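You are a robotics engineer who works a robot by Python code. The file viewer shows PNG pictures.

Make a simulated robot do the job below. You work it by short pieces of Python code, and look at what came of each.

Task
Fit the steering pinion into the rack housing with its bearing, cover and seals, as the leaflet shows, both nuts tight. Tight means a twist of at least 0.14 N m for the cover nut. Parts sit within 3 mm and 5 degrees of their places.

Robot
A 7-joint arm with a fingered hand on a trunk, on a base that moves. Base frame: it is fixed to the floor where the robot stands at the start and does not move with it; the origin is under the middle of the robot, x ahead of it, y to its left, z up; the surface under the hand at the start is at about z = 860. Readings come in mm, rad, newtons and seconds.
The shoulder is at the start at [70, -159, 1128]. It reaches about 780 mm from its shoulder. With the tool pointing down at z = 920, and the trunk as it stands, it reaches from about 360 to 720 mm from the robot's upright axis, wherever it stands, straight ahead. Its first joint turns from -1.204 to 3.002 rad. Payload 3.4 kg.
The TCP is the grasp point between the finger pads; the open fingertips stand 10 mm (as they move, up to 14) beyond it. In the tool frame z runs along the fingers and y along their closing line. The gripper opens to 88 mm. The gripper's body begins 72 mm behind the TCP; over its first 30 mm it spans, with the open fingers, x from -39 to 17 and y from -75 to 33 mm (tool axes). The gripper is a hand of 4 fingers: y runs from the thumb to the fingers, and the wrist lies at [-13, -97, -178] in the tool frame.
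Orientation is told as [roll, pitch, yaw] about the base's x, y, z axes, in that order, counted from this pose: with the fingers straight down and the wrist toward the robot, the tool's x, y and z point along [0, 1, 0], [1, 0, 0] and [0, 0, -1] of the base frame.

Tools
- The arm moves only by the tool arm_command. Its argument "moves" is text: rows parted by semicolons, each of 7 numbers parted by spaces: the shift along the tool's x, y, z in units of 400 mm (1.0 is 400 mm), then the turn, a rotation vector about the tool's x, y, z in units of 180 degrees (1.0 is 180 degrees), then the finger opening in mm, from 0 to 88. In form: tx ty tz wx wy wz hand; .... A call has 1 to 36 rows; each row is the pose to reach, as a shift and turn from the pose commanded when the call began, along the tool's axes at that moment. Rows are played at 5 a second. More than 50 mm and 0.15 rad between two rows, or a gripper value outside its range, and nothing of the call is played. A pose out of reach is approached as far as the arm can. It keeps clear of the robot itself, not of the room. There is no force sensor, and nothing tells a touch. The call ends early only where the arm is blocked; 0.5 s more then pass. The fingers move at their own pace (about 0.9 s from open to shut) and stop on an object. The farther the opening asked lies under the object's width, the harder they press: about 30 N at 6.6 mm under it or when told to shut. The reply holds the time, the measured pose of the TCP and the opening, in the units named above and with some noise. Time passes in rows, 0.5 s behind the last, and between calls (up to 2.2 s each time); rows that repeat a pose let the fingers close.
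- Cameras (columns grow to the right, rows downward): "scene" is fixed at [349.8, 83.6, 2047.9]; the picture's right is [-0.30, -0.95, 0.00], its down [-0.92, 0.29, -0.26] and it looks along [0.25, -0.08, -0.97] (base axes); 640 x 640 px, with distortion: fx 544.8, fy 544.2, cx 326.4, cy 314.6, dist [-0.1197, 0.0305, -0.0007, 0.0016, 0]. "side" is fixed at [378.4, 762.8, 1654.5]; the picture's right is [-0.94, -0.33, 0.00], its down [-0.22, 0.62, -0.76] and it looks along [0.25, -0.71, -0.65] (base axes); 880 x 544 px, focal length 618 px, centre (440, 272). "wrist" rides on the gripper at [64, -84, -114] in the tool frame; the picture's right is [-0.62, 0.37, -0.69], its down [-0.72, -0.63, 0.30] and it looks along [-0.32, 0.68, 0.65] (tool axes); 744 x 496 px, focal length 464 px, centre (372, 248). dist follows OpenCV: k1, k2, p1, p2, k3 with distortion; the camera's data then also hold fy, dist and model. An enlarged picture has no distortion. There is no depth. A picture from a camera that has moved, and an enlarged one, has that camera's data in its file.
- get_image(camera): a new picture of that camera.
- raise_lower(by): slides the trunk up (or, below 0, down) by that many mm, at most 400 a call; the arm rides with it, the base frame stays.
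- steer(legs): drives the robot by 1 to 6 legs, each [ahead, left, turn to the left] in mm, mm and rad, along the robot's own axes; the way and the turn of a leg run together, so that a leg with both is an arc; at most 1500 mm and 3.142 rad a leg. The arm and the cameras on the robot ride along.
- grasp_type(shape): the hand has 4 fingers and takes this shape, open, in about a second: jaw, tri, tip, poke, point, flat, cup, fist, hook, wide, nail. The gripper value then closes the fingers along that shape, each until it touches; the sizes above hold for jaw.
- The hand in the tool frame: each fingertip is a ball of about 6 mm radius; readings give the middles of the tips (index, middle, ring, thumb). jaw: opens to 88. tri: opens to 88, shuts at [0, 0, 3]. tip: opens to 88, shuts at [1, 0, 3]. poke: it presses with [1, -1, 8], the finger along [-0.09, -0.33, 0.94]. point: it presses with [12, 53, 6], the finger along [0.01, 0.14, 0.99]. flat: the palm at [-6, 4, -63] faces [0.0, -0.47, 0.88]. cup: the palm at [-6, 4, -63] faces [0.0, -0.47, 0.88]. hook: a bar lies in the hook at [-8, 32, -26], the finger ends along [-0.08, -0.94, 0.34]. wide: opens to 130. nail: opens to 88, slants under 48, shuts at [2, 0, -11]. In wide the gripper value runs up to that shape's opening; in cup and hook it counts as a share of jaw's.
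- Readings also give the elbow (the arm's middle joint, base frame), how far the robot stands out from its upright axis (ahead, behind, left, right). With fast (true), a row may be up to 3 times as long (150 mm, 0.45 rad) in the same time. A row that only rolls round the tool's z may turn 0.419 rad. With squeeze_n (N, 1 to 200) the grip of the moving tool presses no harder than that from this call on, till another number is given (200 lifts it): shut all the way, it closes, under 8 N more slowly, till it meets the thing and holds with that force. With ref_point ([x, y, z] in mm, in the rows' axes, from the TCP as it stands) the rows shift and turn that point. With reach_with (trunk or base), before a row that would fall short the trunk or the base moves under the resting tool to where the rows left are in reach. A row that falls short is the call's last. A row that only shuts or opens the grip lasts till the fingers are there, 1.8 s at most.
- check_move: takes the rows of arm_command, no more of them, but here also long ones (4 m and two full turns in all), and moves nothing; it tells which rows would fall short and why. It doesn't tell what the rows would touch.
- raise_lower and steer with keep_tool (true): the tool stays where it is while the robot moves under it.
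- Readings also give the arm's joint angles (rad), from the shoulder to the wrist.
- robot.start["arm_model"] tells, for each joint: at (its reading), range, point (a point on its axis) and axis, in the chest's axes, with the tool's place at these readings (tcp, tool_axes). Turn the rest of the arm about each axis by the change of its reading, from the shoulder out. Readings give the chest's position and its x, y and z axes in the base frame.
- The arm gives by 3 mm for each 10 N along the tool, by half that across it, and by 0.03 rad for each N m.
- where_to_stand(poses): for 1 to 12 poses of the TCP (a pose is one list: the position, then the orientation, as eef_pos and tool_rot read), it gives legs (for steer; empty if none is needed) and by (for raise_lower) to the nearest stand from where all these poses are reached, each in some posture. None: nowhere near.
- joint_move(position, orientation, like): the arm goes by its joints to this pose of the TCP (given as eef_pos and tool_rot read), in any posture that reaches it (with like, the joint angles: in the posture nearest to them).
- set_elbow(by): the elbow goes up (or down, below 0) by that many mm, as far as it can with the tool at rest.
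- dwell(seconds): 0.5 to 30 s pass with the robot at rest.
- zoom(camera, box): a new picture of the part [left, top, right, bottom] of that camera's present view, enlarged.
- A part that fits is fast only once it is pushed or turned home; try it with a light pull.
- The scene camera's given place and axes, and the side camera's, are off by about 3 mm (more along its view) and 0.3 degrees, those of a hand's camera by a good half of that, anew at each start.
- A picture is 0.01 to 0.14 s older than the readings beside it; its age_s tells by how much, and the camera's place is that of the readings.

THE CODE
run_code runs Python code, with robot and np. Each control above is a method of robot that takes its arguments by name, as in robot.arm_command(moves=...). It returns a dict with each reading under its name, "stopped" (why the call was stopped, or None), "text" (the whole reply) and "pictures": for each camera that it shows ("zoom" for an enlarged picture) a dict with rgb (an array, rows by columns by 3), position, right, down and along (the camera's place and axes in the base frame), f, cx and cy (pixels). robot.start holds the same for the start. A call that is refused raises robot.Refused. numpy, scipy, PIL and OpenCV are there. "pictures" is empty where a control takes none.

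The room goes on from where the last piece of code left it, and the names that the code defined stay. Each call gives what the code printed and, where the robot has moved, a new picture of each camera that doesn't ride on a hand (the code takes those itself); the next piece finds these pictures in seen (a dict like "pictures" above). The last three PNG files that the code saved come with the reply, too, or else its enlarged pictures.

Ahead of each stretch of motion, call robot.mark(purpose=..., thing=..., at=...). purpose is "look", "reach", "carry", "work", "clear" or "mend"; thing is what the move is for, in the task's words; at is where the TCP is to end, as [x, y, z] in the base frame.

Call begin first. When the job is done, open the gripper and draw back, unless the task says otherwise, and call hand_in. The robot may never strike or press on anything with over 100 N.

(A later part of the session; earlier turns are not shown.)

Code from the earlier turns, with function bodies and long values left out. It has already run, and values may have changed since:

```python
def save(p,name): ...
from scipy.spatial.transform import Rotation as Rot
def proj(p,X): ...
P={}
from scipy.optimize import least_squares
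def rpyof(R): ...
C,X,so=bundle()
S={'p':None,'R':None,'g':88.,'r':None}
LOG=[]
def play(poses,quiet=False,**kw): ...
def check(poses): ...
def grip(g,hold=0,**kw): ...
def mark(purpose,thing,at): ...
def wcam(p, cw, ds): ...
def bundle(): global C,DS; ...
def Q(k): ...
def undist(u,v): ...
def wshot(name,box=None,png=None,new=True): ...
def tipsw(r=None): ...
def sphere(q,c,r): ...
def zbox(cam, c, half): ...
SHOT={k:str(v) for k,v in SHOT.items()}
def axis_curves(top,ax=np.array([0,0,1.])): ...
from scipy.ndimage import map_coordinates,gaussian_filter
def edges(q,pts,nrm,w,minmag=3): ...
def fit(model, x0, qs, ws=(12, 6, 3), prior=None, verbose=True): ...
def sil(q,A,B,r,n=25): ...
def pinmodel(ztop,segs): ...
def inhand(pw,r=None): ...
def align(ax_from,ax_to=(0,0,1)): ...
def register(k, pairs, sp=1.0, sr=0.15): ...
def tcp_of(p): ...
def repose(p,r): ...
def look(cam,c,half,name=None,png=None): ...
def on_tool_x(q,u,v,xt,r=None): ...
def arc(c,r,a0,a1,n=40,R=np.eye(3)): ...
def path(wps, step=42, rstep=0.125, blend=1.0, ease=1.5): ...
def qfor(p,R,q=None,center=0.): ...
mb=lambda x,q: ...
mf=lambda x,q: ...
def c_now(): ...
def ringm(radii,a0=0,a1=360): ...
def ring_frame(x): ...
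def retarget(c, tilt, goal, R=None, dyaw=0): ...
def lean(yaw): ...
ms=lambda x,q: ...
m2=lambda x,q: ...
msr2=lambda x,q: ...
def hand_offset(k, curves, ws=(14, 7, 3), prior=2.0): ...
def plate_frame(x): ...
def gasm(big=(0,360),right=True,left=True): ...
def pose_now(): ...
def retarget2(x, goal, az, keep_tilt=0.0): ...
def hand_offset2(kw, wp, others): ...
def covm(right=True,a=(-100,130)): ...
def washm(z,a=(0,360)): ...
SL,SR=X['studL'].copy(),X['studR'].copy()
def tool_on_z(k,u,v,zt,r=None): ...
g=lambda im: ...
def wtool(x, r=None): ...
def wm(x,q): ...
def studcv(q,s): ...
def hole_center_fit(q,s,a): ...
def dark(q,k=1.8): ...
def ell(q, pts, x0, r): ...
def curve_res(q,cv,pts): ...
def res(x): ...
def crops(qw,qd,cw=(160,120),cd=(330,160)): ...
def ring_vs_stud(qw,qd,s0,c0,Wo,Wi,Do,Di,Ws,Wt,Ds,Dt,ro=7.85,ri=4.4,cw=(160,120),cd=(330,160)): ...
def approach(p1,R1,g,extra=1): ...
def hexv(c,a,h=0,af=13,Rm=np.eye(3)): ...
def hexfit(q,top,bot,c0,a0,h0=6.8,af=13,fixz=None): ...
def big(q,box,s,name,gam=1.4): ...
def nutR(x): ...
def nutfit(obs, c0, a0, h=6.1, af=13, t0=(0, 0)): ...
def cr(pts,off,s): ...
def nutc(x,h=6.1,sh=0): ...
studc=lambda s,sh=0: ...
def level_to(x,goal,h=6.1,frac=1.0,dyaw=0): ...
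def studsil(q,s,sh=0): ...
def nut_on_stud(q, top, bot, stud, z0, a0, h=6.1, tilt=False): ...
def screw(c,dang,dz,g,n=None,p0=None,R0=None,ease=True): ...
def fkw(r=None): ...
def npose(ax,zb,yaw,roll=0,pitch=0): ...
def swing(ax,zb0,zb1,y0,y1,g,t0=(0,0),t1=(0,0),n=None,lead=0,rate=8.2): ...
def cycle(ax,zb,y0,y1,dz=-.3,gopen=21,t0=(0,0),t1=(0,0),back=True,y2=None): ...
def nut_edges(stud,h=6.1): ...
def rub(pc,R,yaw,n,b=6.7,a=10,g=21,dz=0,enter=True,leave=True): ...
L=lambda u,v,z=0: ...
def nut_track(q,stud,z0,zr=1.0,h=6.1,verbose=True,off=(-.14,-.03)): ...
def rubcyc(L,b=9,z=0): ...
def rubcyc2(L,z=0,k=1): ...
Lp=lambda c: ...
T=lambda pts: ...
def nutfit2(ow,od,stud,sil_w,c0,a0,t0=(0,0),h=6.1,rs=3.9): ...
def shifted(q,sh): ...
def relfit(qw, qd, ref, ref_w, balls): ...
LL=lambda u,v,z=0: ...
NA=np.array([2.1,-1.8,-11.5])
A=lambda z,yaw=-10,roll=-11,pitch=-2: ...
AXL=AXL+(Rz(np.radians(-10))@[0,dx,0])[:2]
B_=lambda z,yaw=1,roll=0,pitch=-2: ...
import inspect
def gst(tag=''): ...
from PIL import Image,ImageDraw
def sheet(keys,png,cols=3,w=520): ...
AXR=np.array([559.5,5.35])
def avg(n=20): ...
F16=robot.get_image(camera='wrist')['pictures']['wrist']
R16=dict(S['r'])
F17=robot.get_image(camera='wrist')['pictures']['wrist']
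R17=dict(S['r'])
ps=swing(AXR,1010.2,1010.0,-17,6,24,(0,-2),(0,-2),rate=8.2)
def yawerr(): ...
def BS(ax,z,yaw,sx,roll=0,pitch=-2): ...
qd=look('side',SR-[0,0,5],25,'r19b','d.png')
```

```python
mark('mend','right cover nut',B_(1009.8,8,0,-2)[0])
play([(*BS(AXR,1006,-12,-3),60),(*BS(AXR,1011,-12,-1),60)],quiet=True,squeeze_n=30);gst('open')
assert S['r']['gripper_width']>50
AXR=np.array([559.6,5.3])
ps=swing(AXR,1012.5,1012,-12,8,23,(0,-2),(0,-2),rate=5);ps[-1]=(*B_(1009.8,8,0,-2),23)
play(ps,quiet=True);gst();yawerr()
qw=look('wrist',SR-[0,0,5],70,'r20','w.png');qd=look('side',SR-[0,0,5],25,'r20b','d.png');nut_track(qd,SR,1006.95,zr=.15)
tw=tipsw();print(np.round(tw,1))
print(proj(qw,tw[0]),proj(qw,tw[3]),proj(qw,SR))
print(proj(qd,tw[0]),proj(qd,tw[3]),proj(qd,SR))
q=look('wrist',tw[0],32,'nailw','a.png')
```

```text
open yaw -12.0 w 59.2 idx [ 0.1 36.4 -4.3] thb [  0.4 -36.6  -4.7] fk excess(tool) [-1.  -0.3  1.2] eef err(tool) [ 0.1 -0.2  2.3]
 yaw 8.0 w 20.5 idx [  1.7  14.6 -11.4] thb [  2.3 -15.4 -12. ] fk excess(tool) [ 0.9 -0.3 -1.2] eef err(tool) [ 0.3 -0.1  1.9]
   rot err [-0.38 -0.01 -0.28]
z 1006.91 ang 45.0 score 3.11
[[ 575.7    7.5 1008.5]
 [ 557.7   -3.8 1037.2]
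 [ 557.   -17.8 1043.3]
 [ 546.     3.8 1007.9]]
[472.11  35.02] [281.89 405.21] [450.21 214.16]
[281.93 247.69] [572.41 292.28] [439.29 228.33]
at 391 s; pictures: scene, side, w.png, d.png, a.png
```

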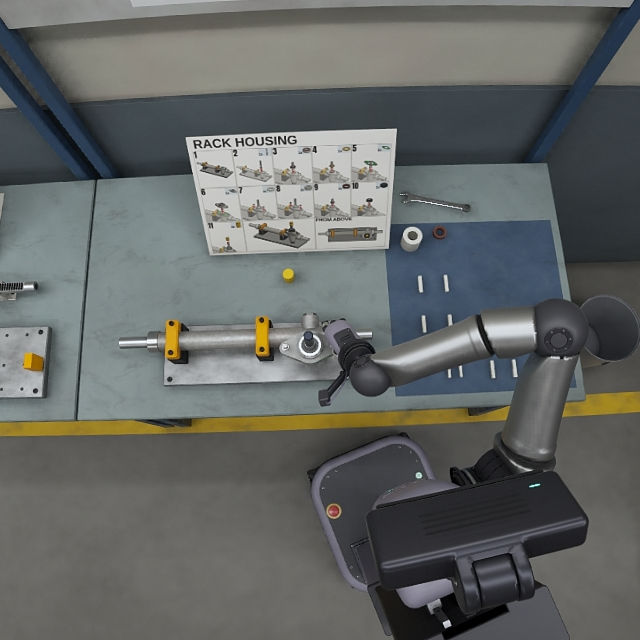

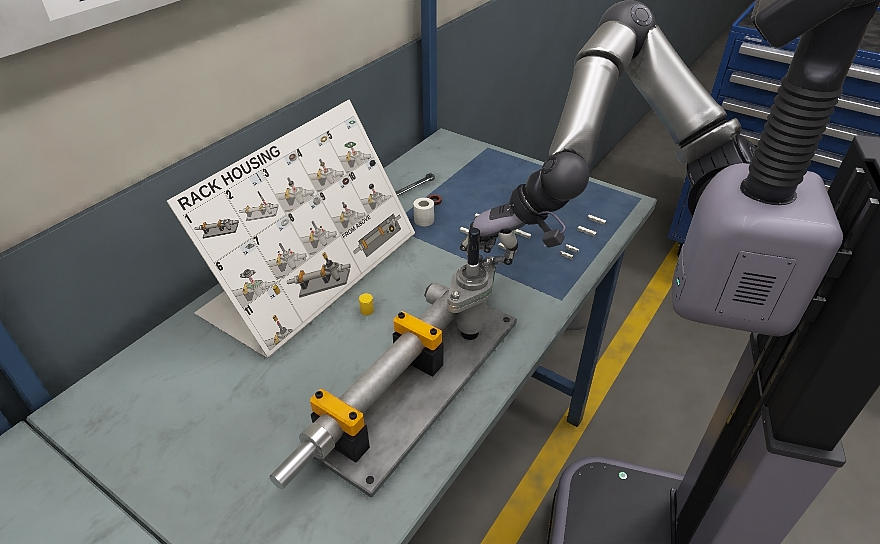

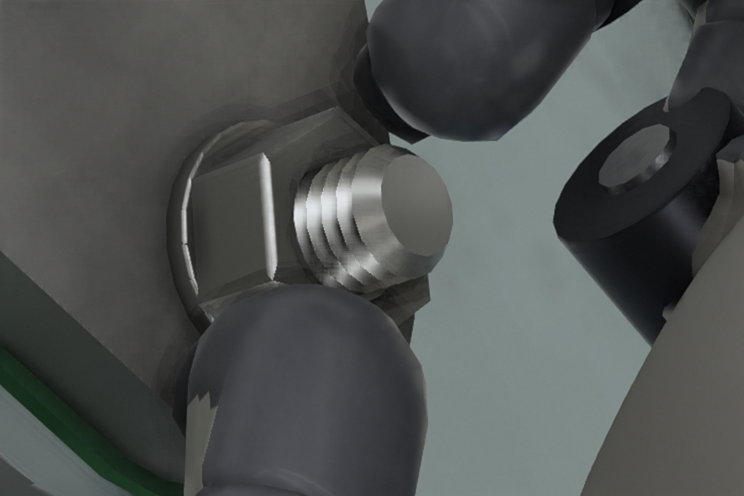

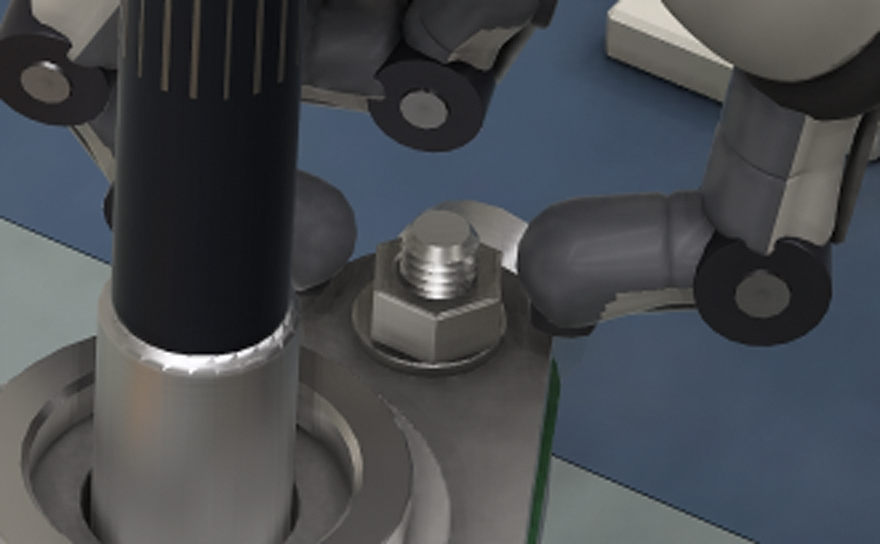

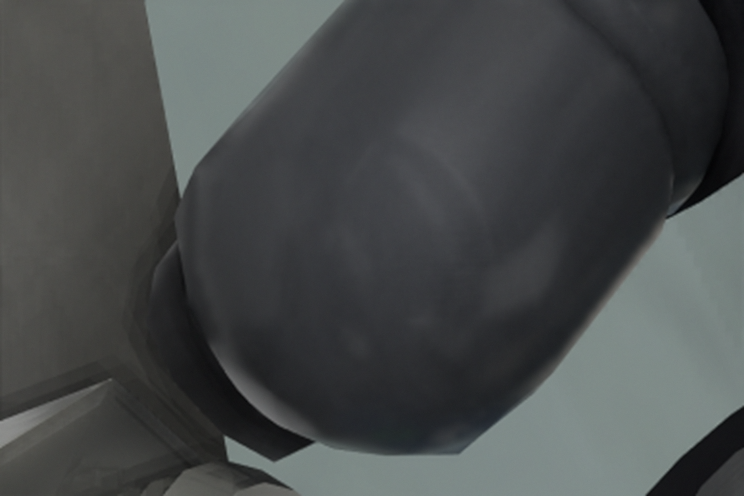

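```python
x=relfit(qw,qd,SR,np.array([417,205.]),[(0,np.array([296,232.])),(3,np.array([581,264.]))]);m=(tw[0]+tw[3])/2+x-SR;print(x,m,S['R'].T@m)
def unwrap_top(q,stud_px,ang,name):
    # view of the nut's top face from above, turned so that the corner 'ang' points right
    so=least_squares(lambda d:np.r_[proj(q,SR+d)-stud_px,d/30],np.zeros(3));c=SR+so.x
    u=np.linspace(-8,8,400);Xg,Yg=np.meshgrid(u,-u);a=np.radians(ang)
    Pw=np.stack([c[0]+Xg*np.cos(a)-Yg*np.sin(a),c[1]+Xg*np.sin(a)+Yg*np.cos(a),np.full_like(Xg,c[2]-5.75)],-1)
    px=proj(q,Pw.reshape(-1,3));g=q['rgb'].astype(float).mean(2)
    im=map_coordinates(g,[px[:,1],px[:,0]],order=1).reshape(400,400);hp=gaussian_filter(im,1.5)-gaussian_filter(im,12)
    return np.clip(128+hp*18,0,255).astype(np.uint8)
ims=[unwrap_top(Q('r3d_wrist'),np.array([414,229.]),30,''),unwrap_top(Q('r6_wrist'),np.array([406,216.]),25.5,''),unwrap_top(Q('r11_wrist'),np.array([435,201.]),-2,''),unwrap_top(Q('r20_wrist'),np.array([417,205.]),-15,'')]
Image.fromarray(np.hstack(ims)).save('a.png')
```

```text
[-0.82 -0.8   2.49] [-0.16  0.67 -2.06] [ 0.68 -0.14  2.05]
at 391 s; pictures: a.png
```

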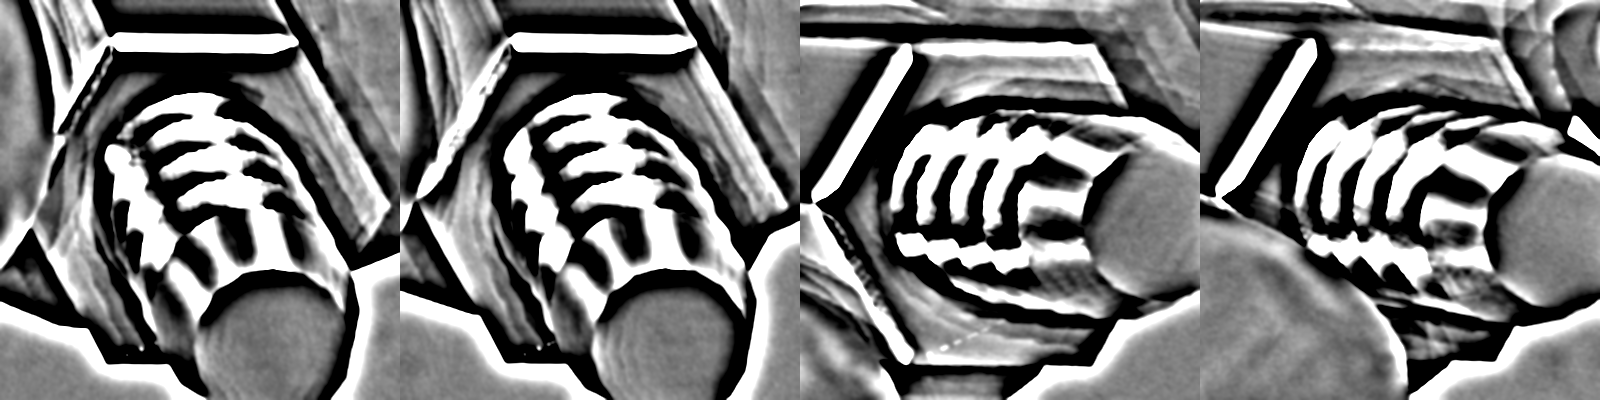

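```python
AXR=np.array([559.6,5.0])
mark('work','right cover nut',B_(1005,-10,0,-2)[0])
play([(S['p'],S['R'],0),(*B_(1007.5,8,0,-2),0),(*B_(1005.2,8,0,-2),0)],quiet=True,squeeze_n=12);gst('closed');yawerr()
qw=look('wrist',SR-[0,0,5],70,'r21','a.png');qd=look('side',SR-[0,0,5],25,'r21b','d.png');nut_track(qd,SR,1006.95,zr=.15)
```

```text
closed yaw 8.0 w 8.2 idx [ 3.1  8.8 -9.6] thb [  2.3 -12.3 -13. ] fk excess(tool) [ 0.7  1.4 -4.9] eef err(tool) [ 0.2  0.5 -3.9]
   rot err [-0.53  0.1  -0.08]
z 1006.80 ang 45.0 score 2.58
at 393 s; pictures: scene, side, a.png, d.png
```

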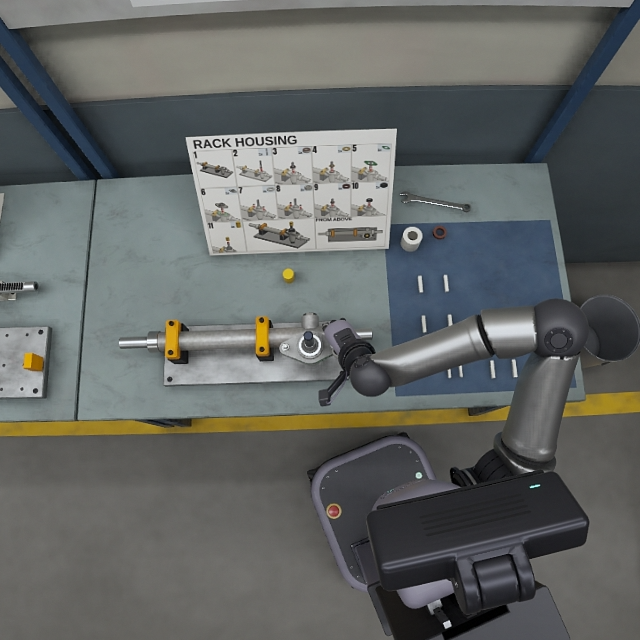

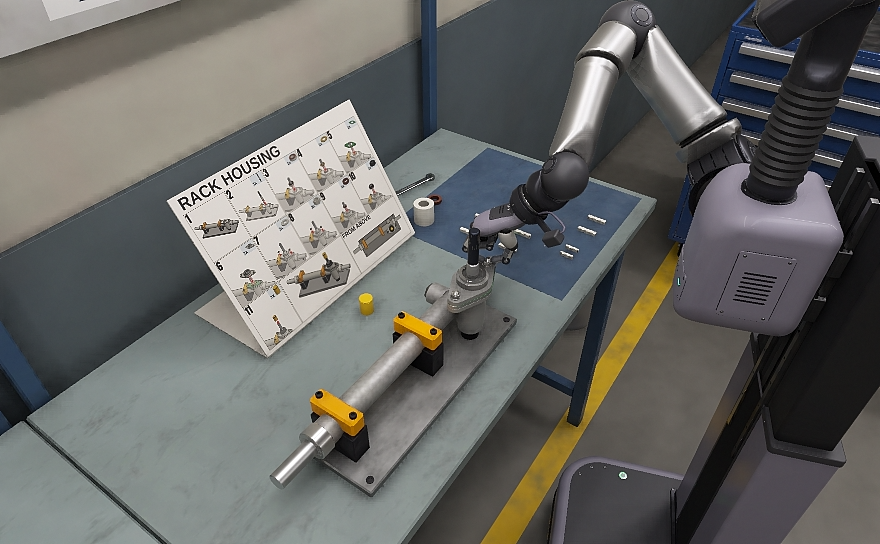

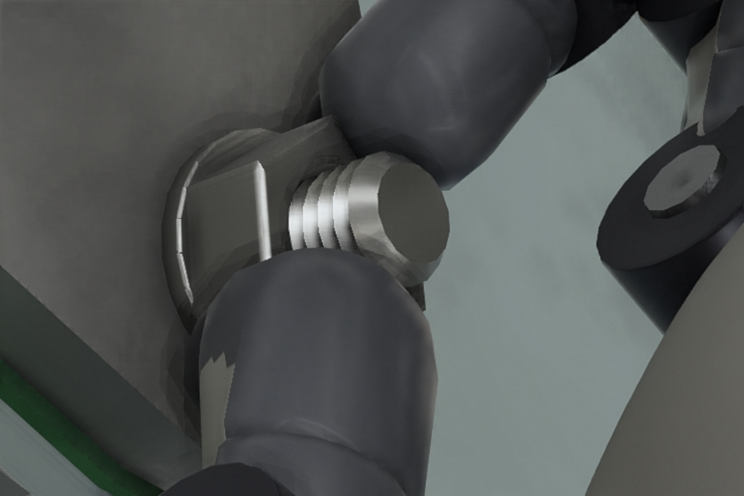

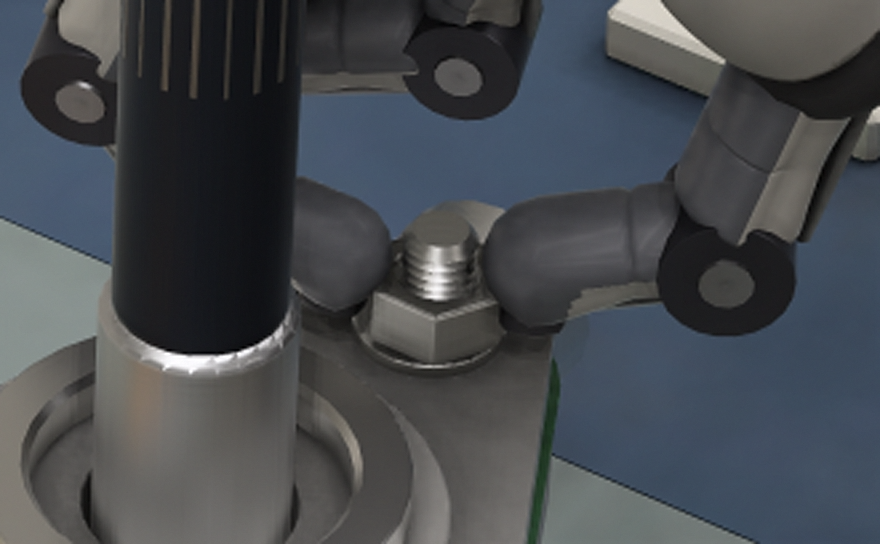

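```python
play(swing(AXR,1005.4,1005.6,8,-8,0,(0,-2),(0,-2),rate=6),quiet=True,squeeze_n=20);gst('-8');yawerr()
qw=look('wrist',SR-[0,0,5],70,'r22','a.png');qd=look('side',SR-[0,0,5],25,'r22b','d.png');nut_track(qd,SR,1006.95,zr=.15)
```

```text
-8 yaw -8.0 w 7.7 idx [ 4.2  8.6 -9. ] thb [  0.2 -13.6 -12.5] fk excess(tool) [ 1.3  0.4 -5.2] eef err(tool) [ 2.3 -0.6 -3. ]
   rot err [-0.31  0.19 -0.76]
z 1006.80 ang 42.5 score 2.55
at 394 s; pictures: scene, side, a.png, d.png
```

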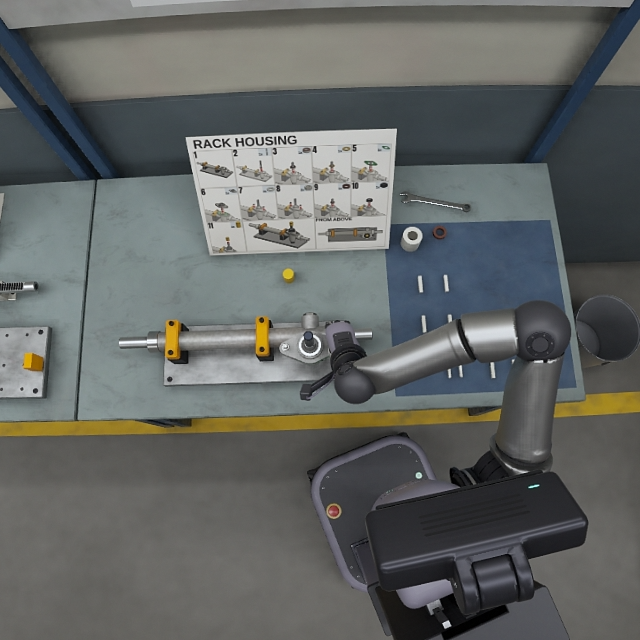

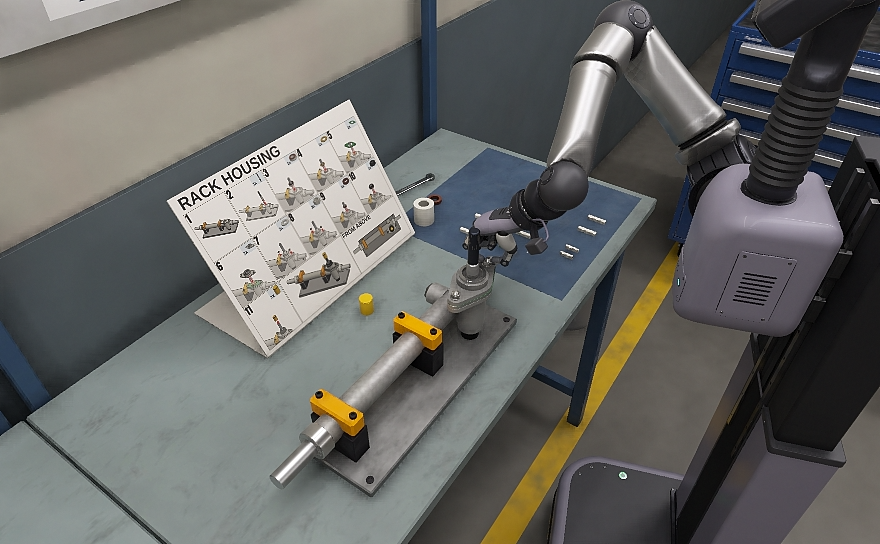

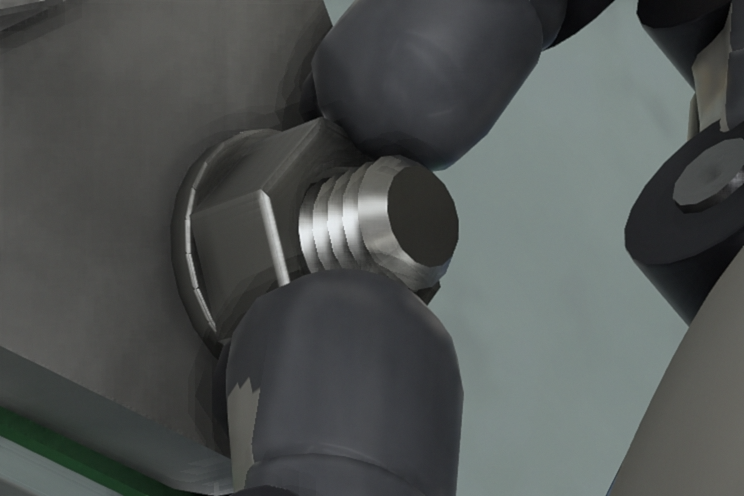

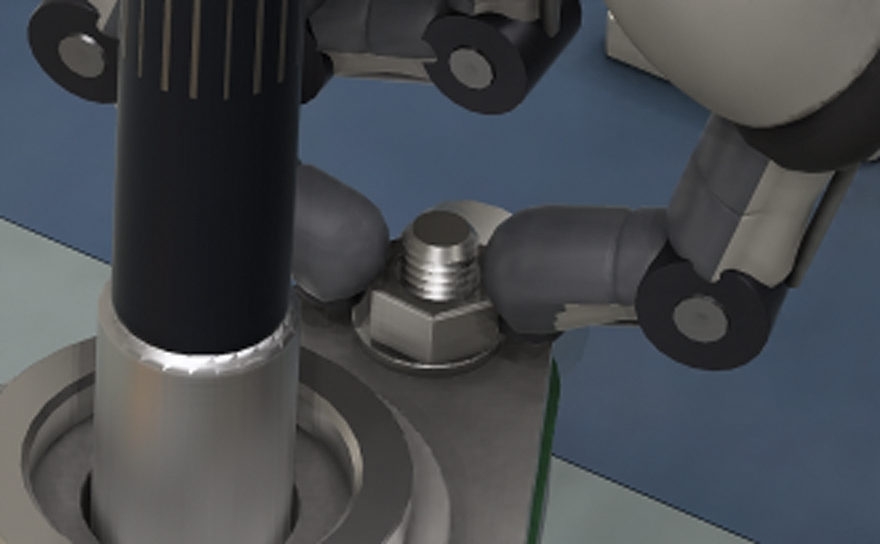

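```python
play(swing(AXR,1005.6,1005.6,-8,-17,0,(0,-2),(0,-2),rate=6),quiet=True);gst('-17');yawerr()
qw=look('wrist',SR-[0,0,5],70,'r23','a.png');qd=look('side',SR-[0,0,5],25,'r23b','d.png');nut_track(qd,SR,1006.95,zr=.15)
F23=robot.get_image(camera='wrist')['pictures']['wrist']
```

```text
-17 yaw -17.0 w 8.0 idx [  3.6   8.9 -10.1] thb [  0.2 -13.6 -12.5] fk excess(tool) [ 1.8  1.  -5.2] eef err(tool) [ 2.8 -0.4 -2.6]
   rot err [-0.55  0.18 -0.79]
z 1006.86 ang 31.5 score 2.15
at 395 s; pictures: scene, side, a.png, d.png
```

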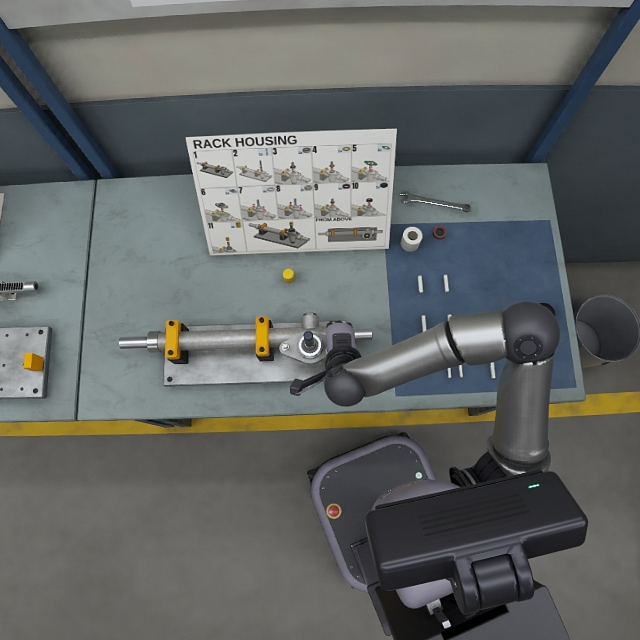

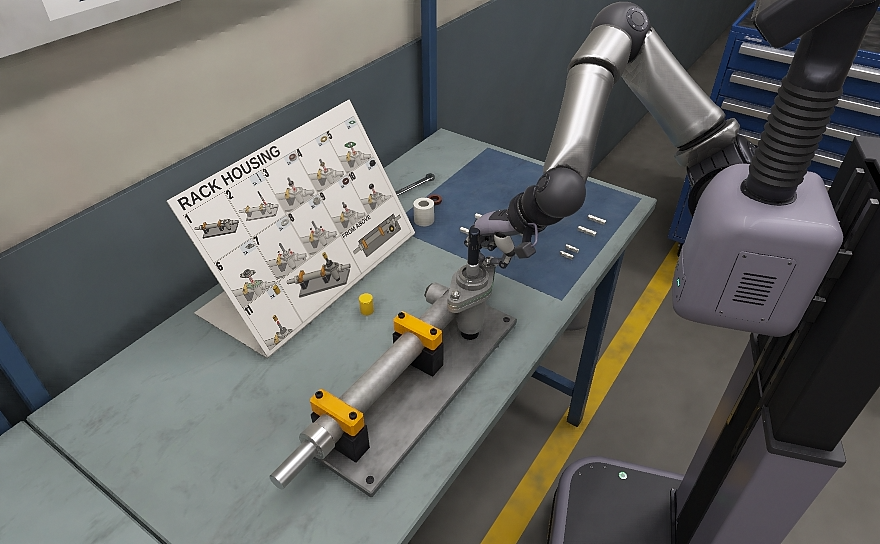

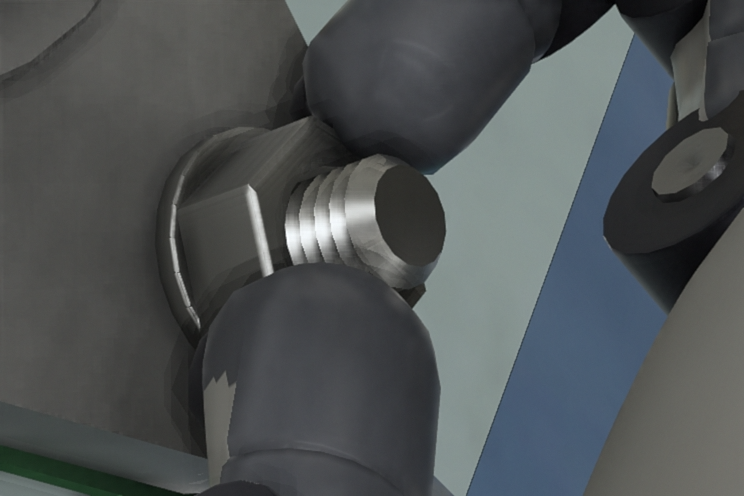

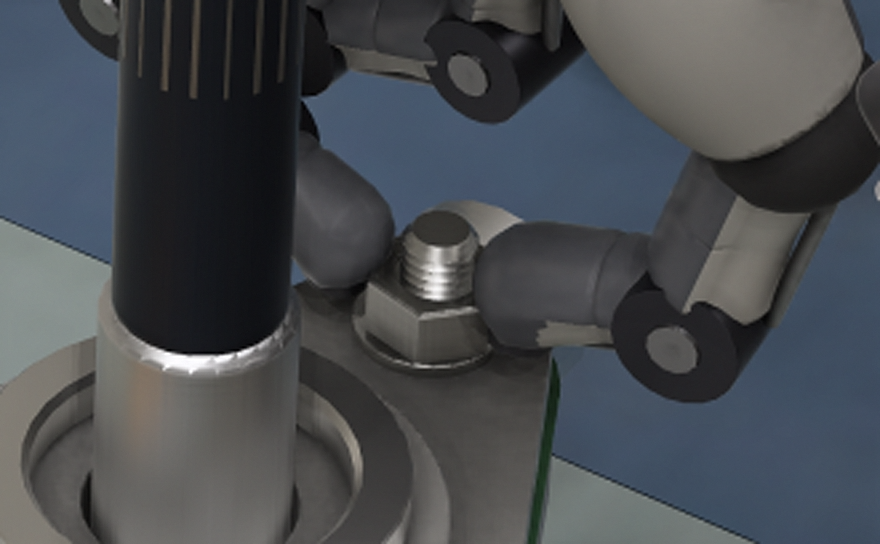

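```python
play(swing(AXR,1005.6,1005.6,-17,-34,0,(0,-2),(0,-2),rate=6),quiet=True);gst('-34');yawerr()
qw=look('wrist',SR-[0,0,5],70,'r24','a.png');qd=look('side',SR-[0,0,5],25,'r24b','d.png');nut_track(qd,SR,1006.95,zr=.15)
F24=robot.get_image(camera='wrist')['pictures']['wrist'];save(F24,'f.png')
```

```text
-34 yaw -34.0 w 7.9 idx [  3.6   8.9 -10.1] thb [  1.2 -13.1 -11.7] fk excess(tool) [-0.3  0.2 -4.4] eef err(tool) [-2.2  0.2 -3.2]
   rot err [-0.17  0.44 -0.2 ]
z 1006.74 ang 28.0 score 1.98
at 396 s; pictures: scene, side, a.png, d.png, f.png
```

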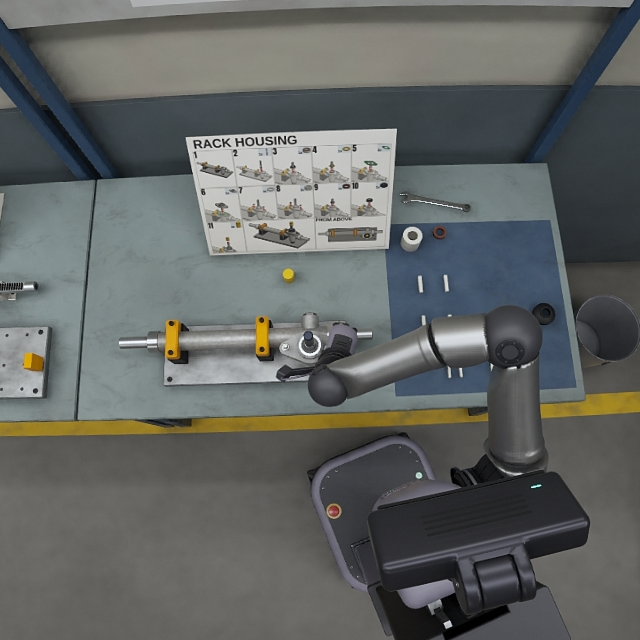

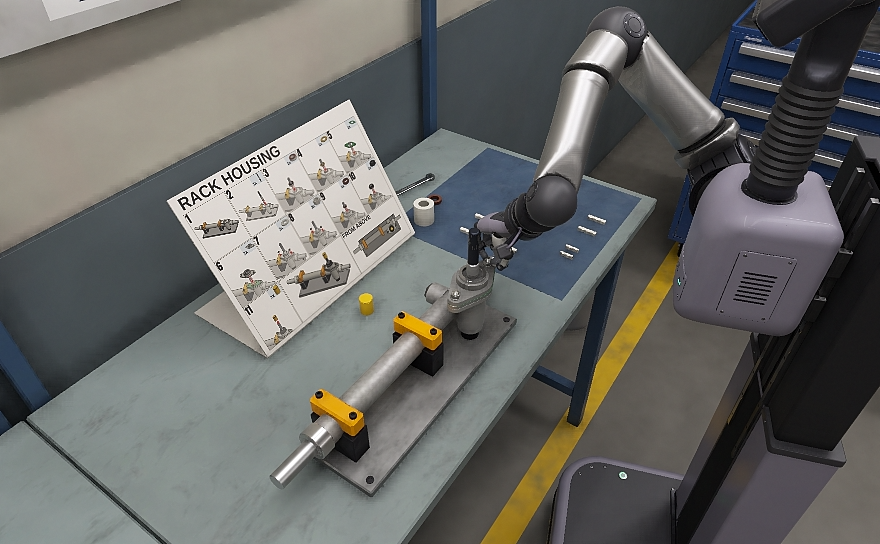

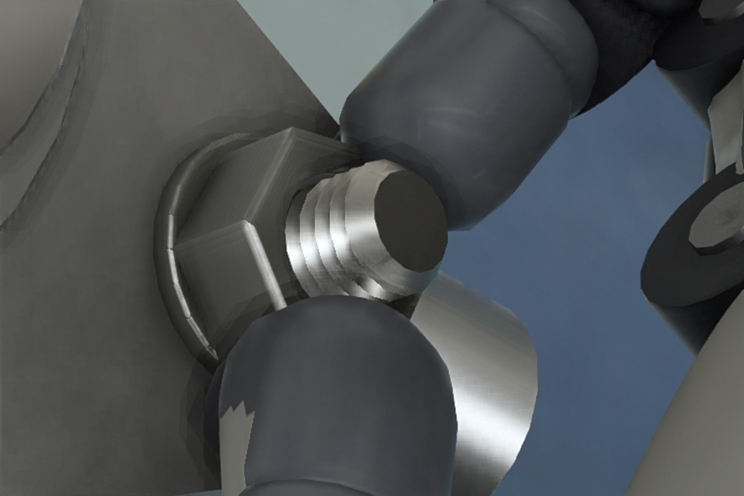

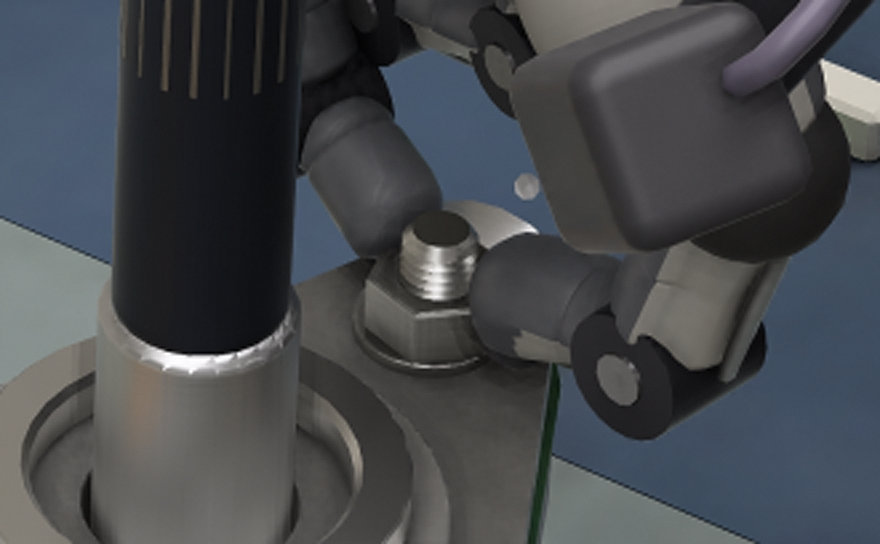

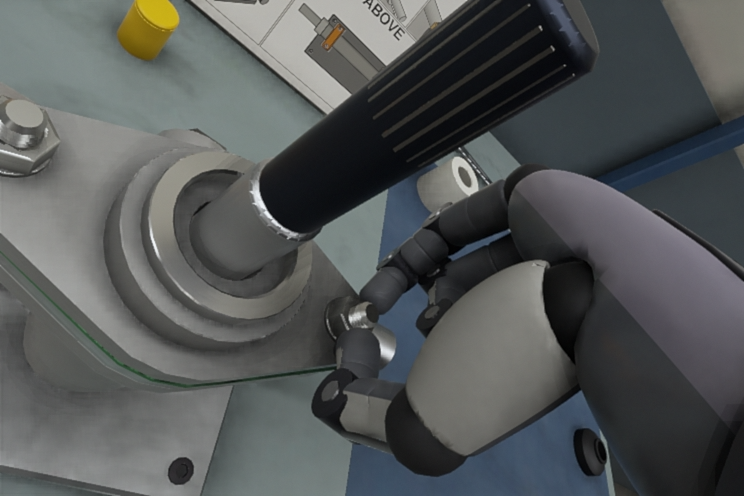

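```python
mark('clear','right cover nut',B_(1016,-30,0,-2)[0])
play([(*B_(1008,-34,0,-2),23),(*B_(1010.5,-34,0,-2),23),(*B_(1016,-32,0,-2),23),(*B_(1024,-28,0,-2),23)],quiet=True);gst('open');yawerr()
qw=look('wrist',SR-[0,0,5],40,'r25','a.png');qd=look('side',SR,22,'r25b','d.png');nut_track(qd,SR,1006.95,zr=.15)
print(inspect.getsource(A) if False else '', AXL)
```

```text
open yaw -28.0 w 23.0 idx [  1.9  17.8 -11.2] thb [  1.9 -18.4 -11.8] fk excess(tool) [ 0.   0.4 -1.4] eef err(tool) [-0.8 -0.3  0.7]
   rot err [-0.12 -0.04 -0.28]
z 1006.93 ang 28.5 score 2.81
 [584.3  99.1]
at 398 s; pictures: scene, side, a.png, d.png
```

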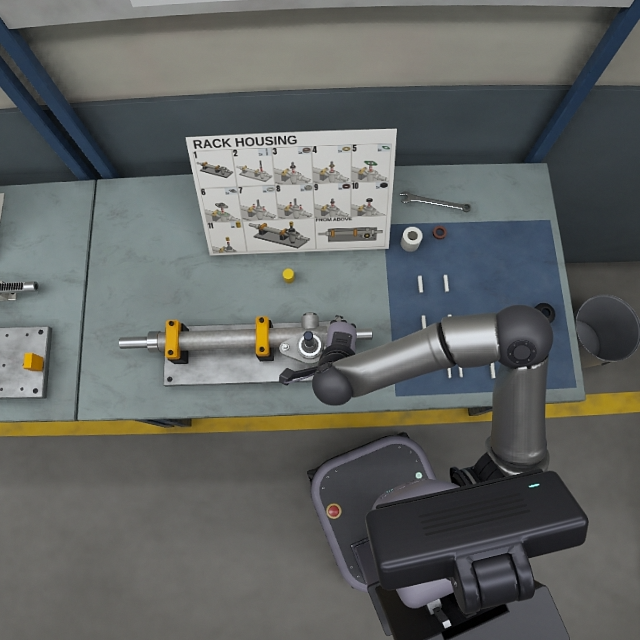

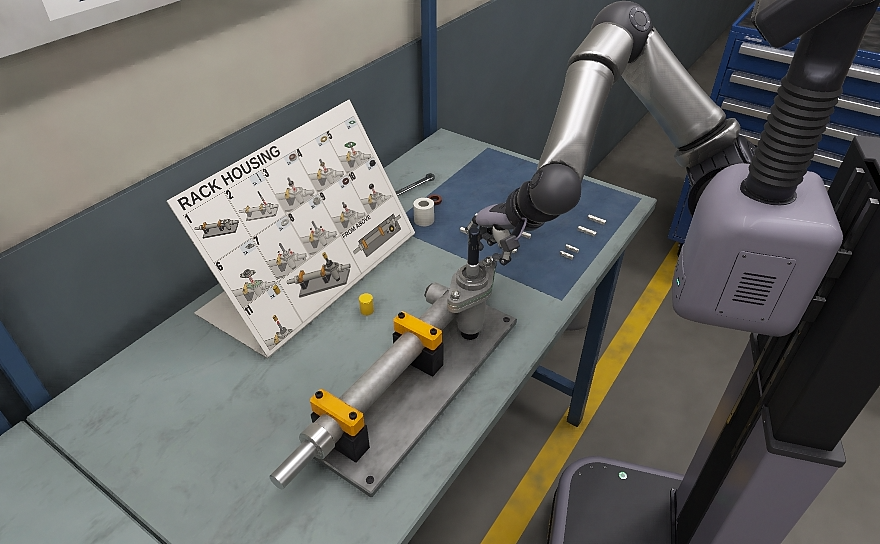

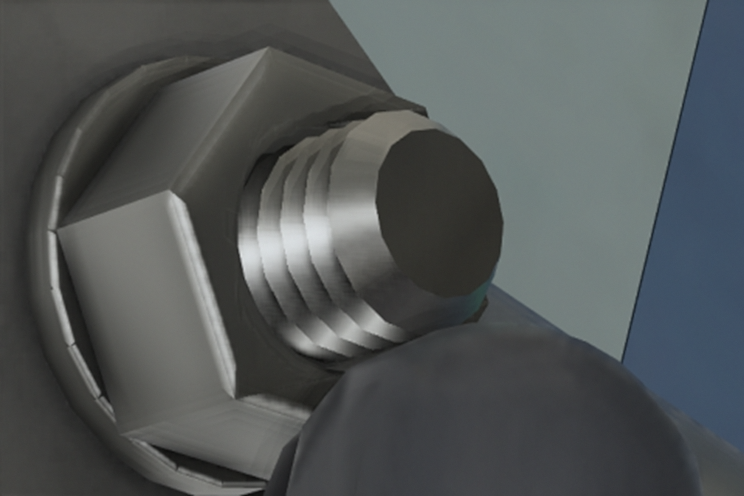

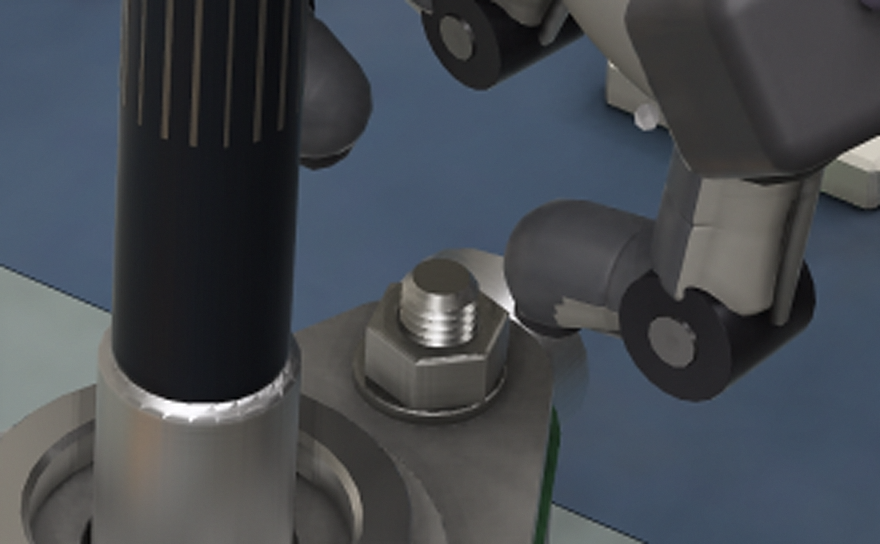

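```python
AXL=np.array([584.6,98.8])
L_=lambda z,yaw,roll=-11,pitch=-2: npose(AXL,z,yaw,roll,pitch)
pe,Re=L_(1010.2,-7)
mark('reach','left cover nut',pe)
p1,R1=npose(AXR+[0,-2],1128,-16,-2,-2);p2,R2=npose(AXL+[0,5],1132,-9,-9,-2);p3,R3=npose(AXL+[0,2],1050,-7,-11,-2);p4,R4=L_(1020,-7)
ps=path([(p1,R1,None),(p2,R2,None),(p3,R3,None),(p4,R4,None,25),(pe,Re,None,8)],step=36,blend=1.0,ease=1.2)
for p,R,g in ps: print(np.round(p+R@NA,1),np.round(np.degrees(rpyof(R)),1),g)
```

```text
[ 559.6    4.7 1038.2] [ -0.3  -2.  -26.4] 23.0
[ 559.6    4.1 1072.3] [ -0.9  -2.1 -22.4] 23.0
[ 559.6    3.4 1107.2] [ -1.6  -2.  -18.4] 23.0
[ 563.2   17.5 1127.9] [ -3.   -2.1 -15.1] 23.0
[ 571.5   51.1 1129.9] [ -5.3  -2.1 -12.7] 23.0
[ 580.    85.2 1131.2] [ -7.7  -2.1 -10.3] 23.0
[ 584.5  102.8 1115.4] [-9.4 -2.  -8.6] 23.0
[ 584.6  101.9 1080.9] [-10.2  -2.   -7.8] 23.0
[ 584.6  100.6 1048.3] [-10.9  -2.   -7.1] 23.0
[ 584.6   99.2 1024.6] [-11.  -2.  -7.] 23.0
[ 584.6   98.8 1013.4] [-11.  -2.  -7.] 23.0
[ 584.6   98.8 1010.2] [-11.  -2.  -7.] 23
at 398 s; pictures: none, as the robot has not moved
```

```python
play(ps,quiet=True);gst();yawerr()
qw=look('wrist',SL-[0,0,5],70,'l1','w.png');qd=look('side',SL-[0,0,5],25,'l1b','d.png');nut_track(qd,SL,1006.85,zr=.15,off=(-.15,0))
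tw=tipsw();print(np.round(tw,1))
print(proj(qw,tw[0]),proj(qw,tw[3]),proj(qw,SL))
print(proj(qd,tw[0]),proj(qd,tw[3]),proj(qd,SL))
```

```text
yaw -7.0 w 23.0 idx [  1.9  17.8 -11.2] thb [  1.9 -18.4 -11.8] fk excess(tool) [ 0.3 -0.7 -1.4] eef err(tool) [ 0.7 -1.1 -0.4]
   rot err [ 0.19  0.05 -0.15]
z 1006.87 ang 34.0 score 3.07
[[ 603.    97.1 1010.8]
 [ 580.5   96.5 1040.8]
 [ 576.4   84.1 1049.6]
 [ 567.1  101.5 1010.2]]
[490.68 -11.46] [267.15 444.46] [447.08 222.16]
[256.17 217.4 ] [597.58 335.66] [434.87 238.47]
at 401 s; pictures: scene, side, w.png, d.png
```

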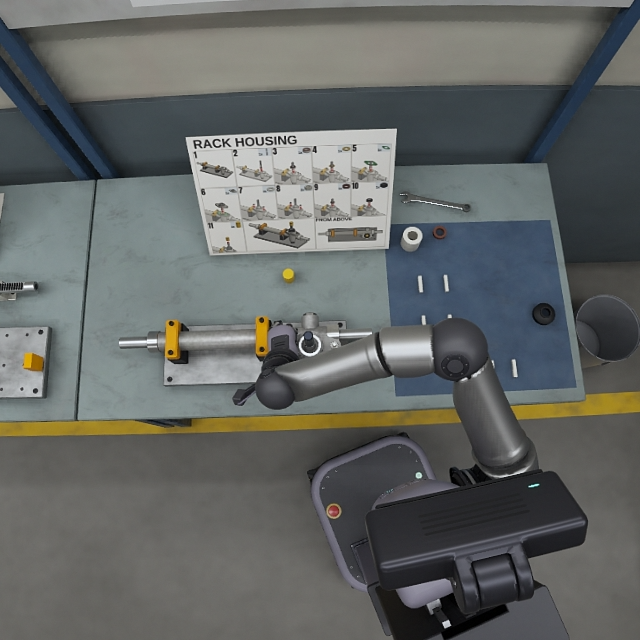

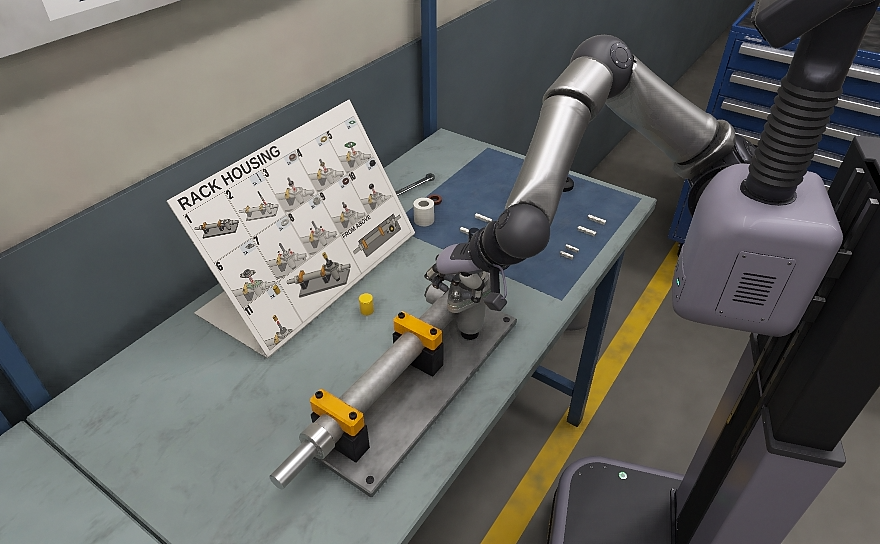

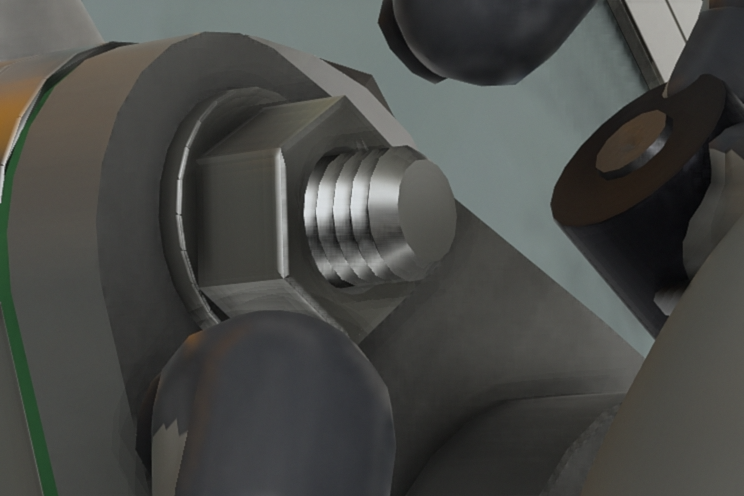

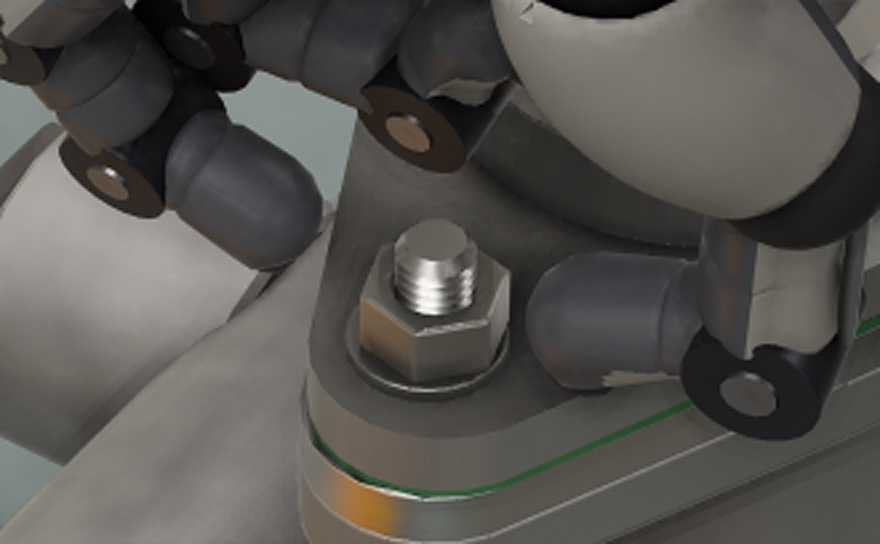

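```python
q=look('side',SR,22,'r26b');nut_track(q,SR,1006.95,zr=.15)
sheet(['m33b_side','m34_side','m35_side','m36_wrist','m34_wrist','r26b_side'],'a.png')
ims=[Image.fromarray(F['rgb'][20:130,40:170]).resize((520,440),Image.BICUBIC) for F in (F16,F17,F23)]
o=Image.new('RGB',(1560,440))
for i,im in enumerate(ims): o.paste(im,(520*i,0))
o.save('b.png')
print(SHOT.get('m36_wrist'),SHOT.get('m34_wrist'),SHOT.get('m33_wrist'))
```

```text
z 1007.08 ang 23.0 score 1.56
('t', 339.6) ('t', 334.6) ('t', 330.7)
at 401 s; pictures: a.png, b.png
```

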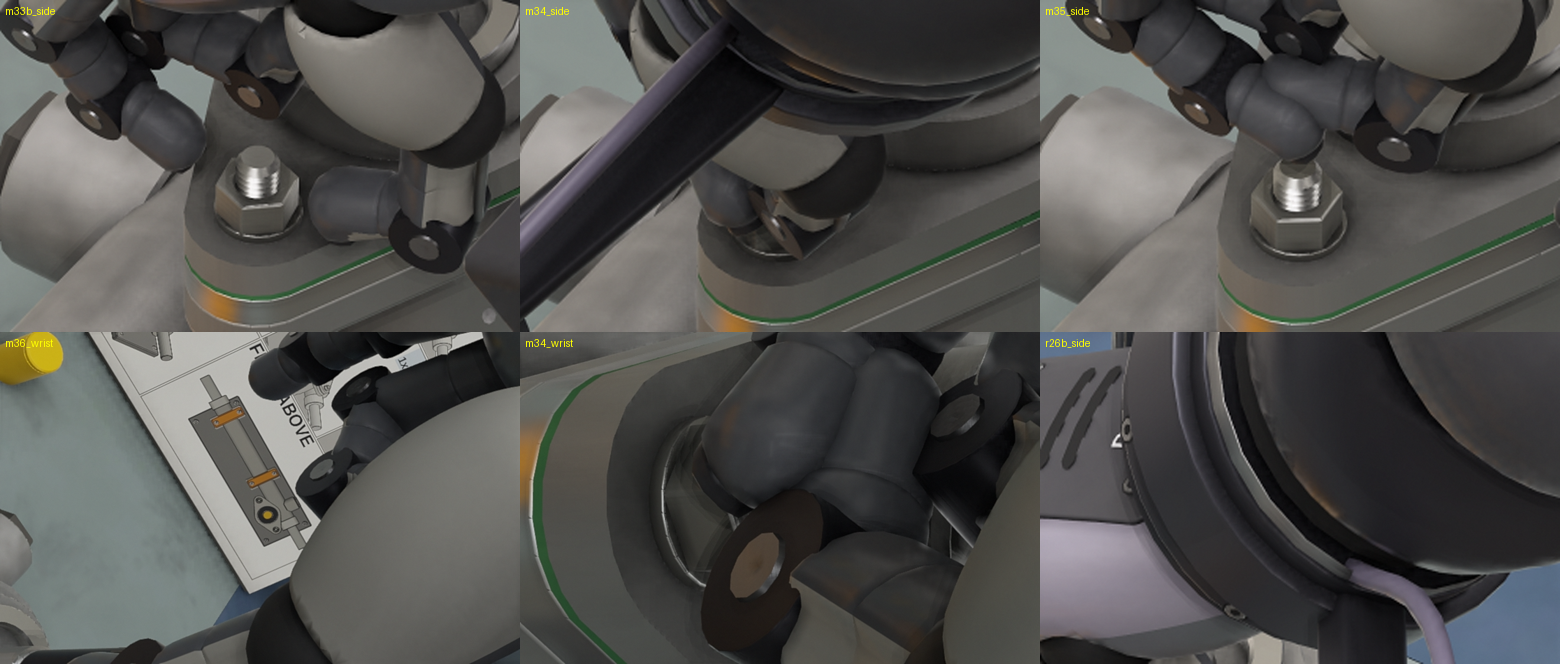

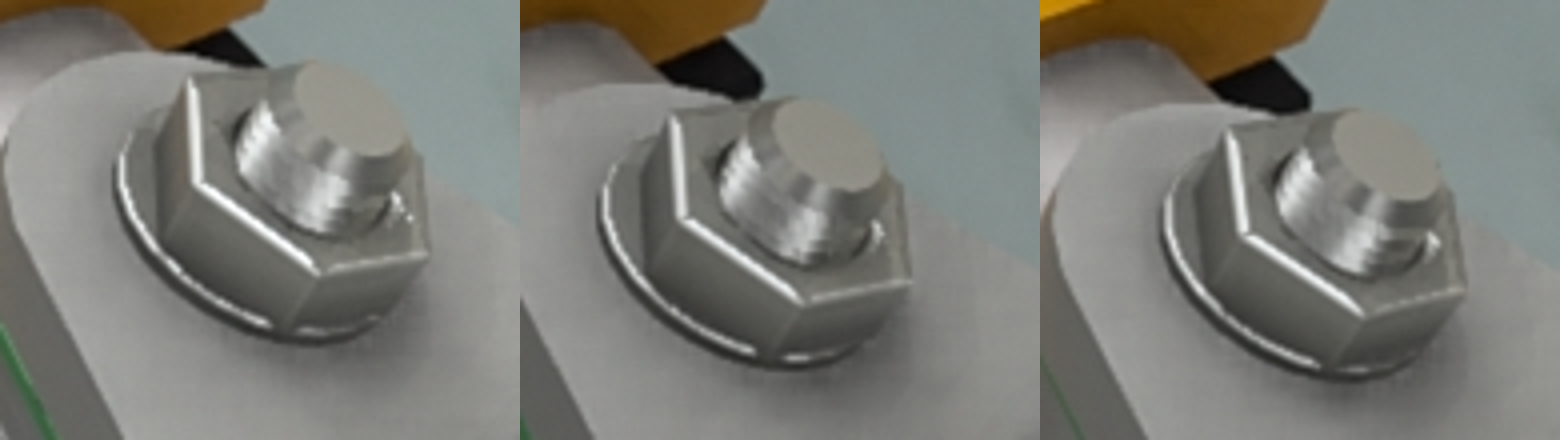

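```python
def ang_from(F,r,px):
    p=dict(F);p.pop('reposed',None);repose(p,r);q=wcam(p,C['wrist'],np.zeros(6));px=np.array(px,float)
    best=None
    for a0 in range(0,360,30):
        def res(x):
            a=np.radians(x[0]+60*np.arange(len(px)));Pw=np.c_[SL[0]+x[1]+7.3*np.cos(a),SL[1]+x[2]+7.3*np.sin(a),np.full(len(px),1006.7)]
            return np.r_[(proj(q,Pw)-px).ravel(),x[1:]/5]
        so=least_squares(res,[a0,0,0])
        if best is None or so.cost<best.cost: best=so
    return round(best.x[0]%60,1),np.round(best.x[1:],1),round(best.cost,2)
c=lambda L,o:[((x-o)/4+40,y/4+20) for x,y in L]
print(ang_from(F16,R16,c([(192,78),(200,180),(320,275),(428,255)],0)))
print(ang_from(F17,R17,c([(672,113),(683,218),(805,305),(912,282)],520)))
print(ang_from(F23,R17,c([(1231,127),(1244,232),(1364,316),(1468,294)],1040)))
for i in range(2):
    qd=look('side',SL,22,'l1c','d.png');nut_track(qd,SL,1006.85,zr=.15,off=(-.15,0))
print([k for k in P if k.startswith(('r1_','r2_','r2b','m36','m35','m37'))])
```

```text
(np.float64(28.5), array([0. , 0.1]), np.float64(0.91))
(np.float64(30.0), array([0.3, 2.6]), np.float64(0.48))
(np.float64(30.4), array([1.3, 0.7]), np.float64(0.67))
z 1006.87 ang 34.0 score 3.08
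z 1006.89 ang 34.0 score 3.07
['r1_side', 'm35_side', 'm36_wrist', 'r2_wrist', 'r2b_side']
at 401 s; pictures: d.png
```

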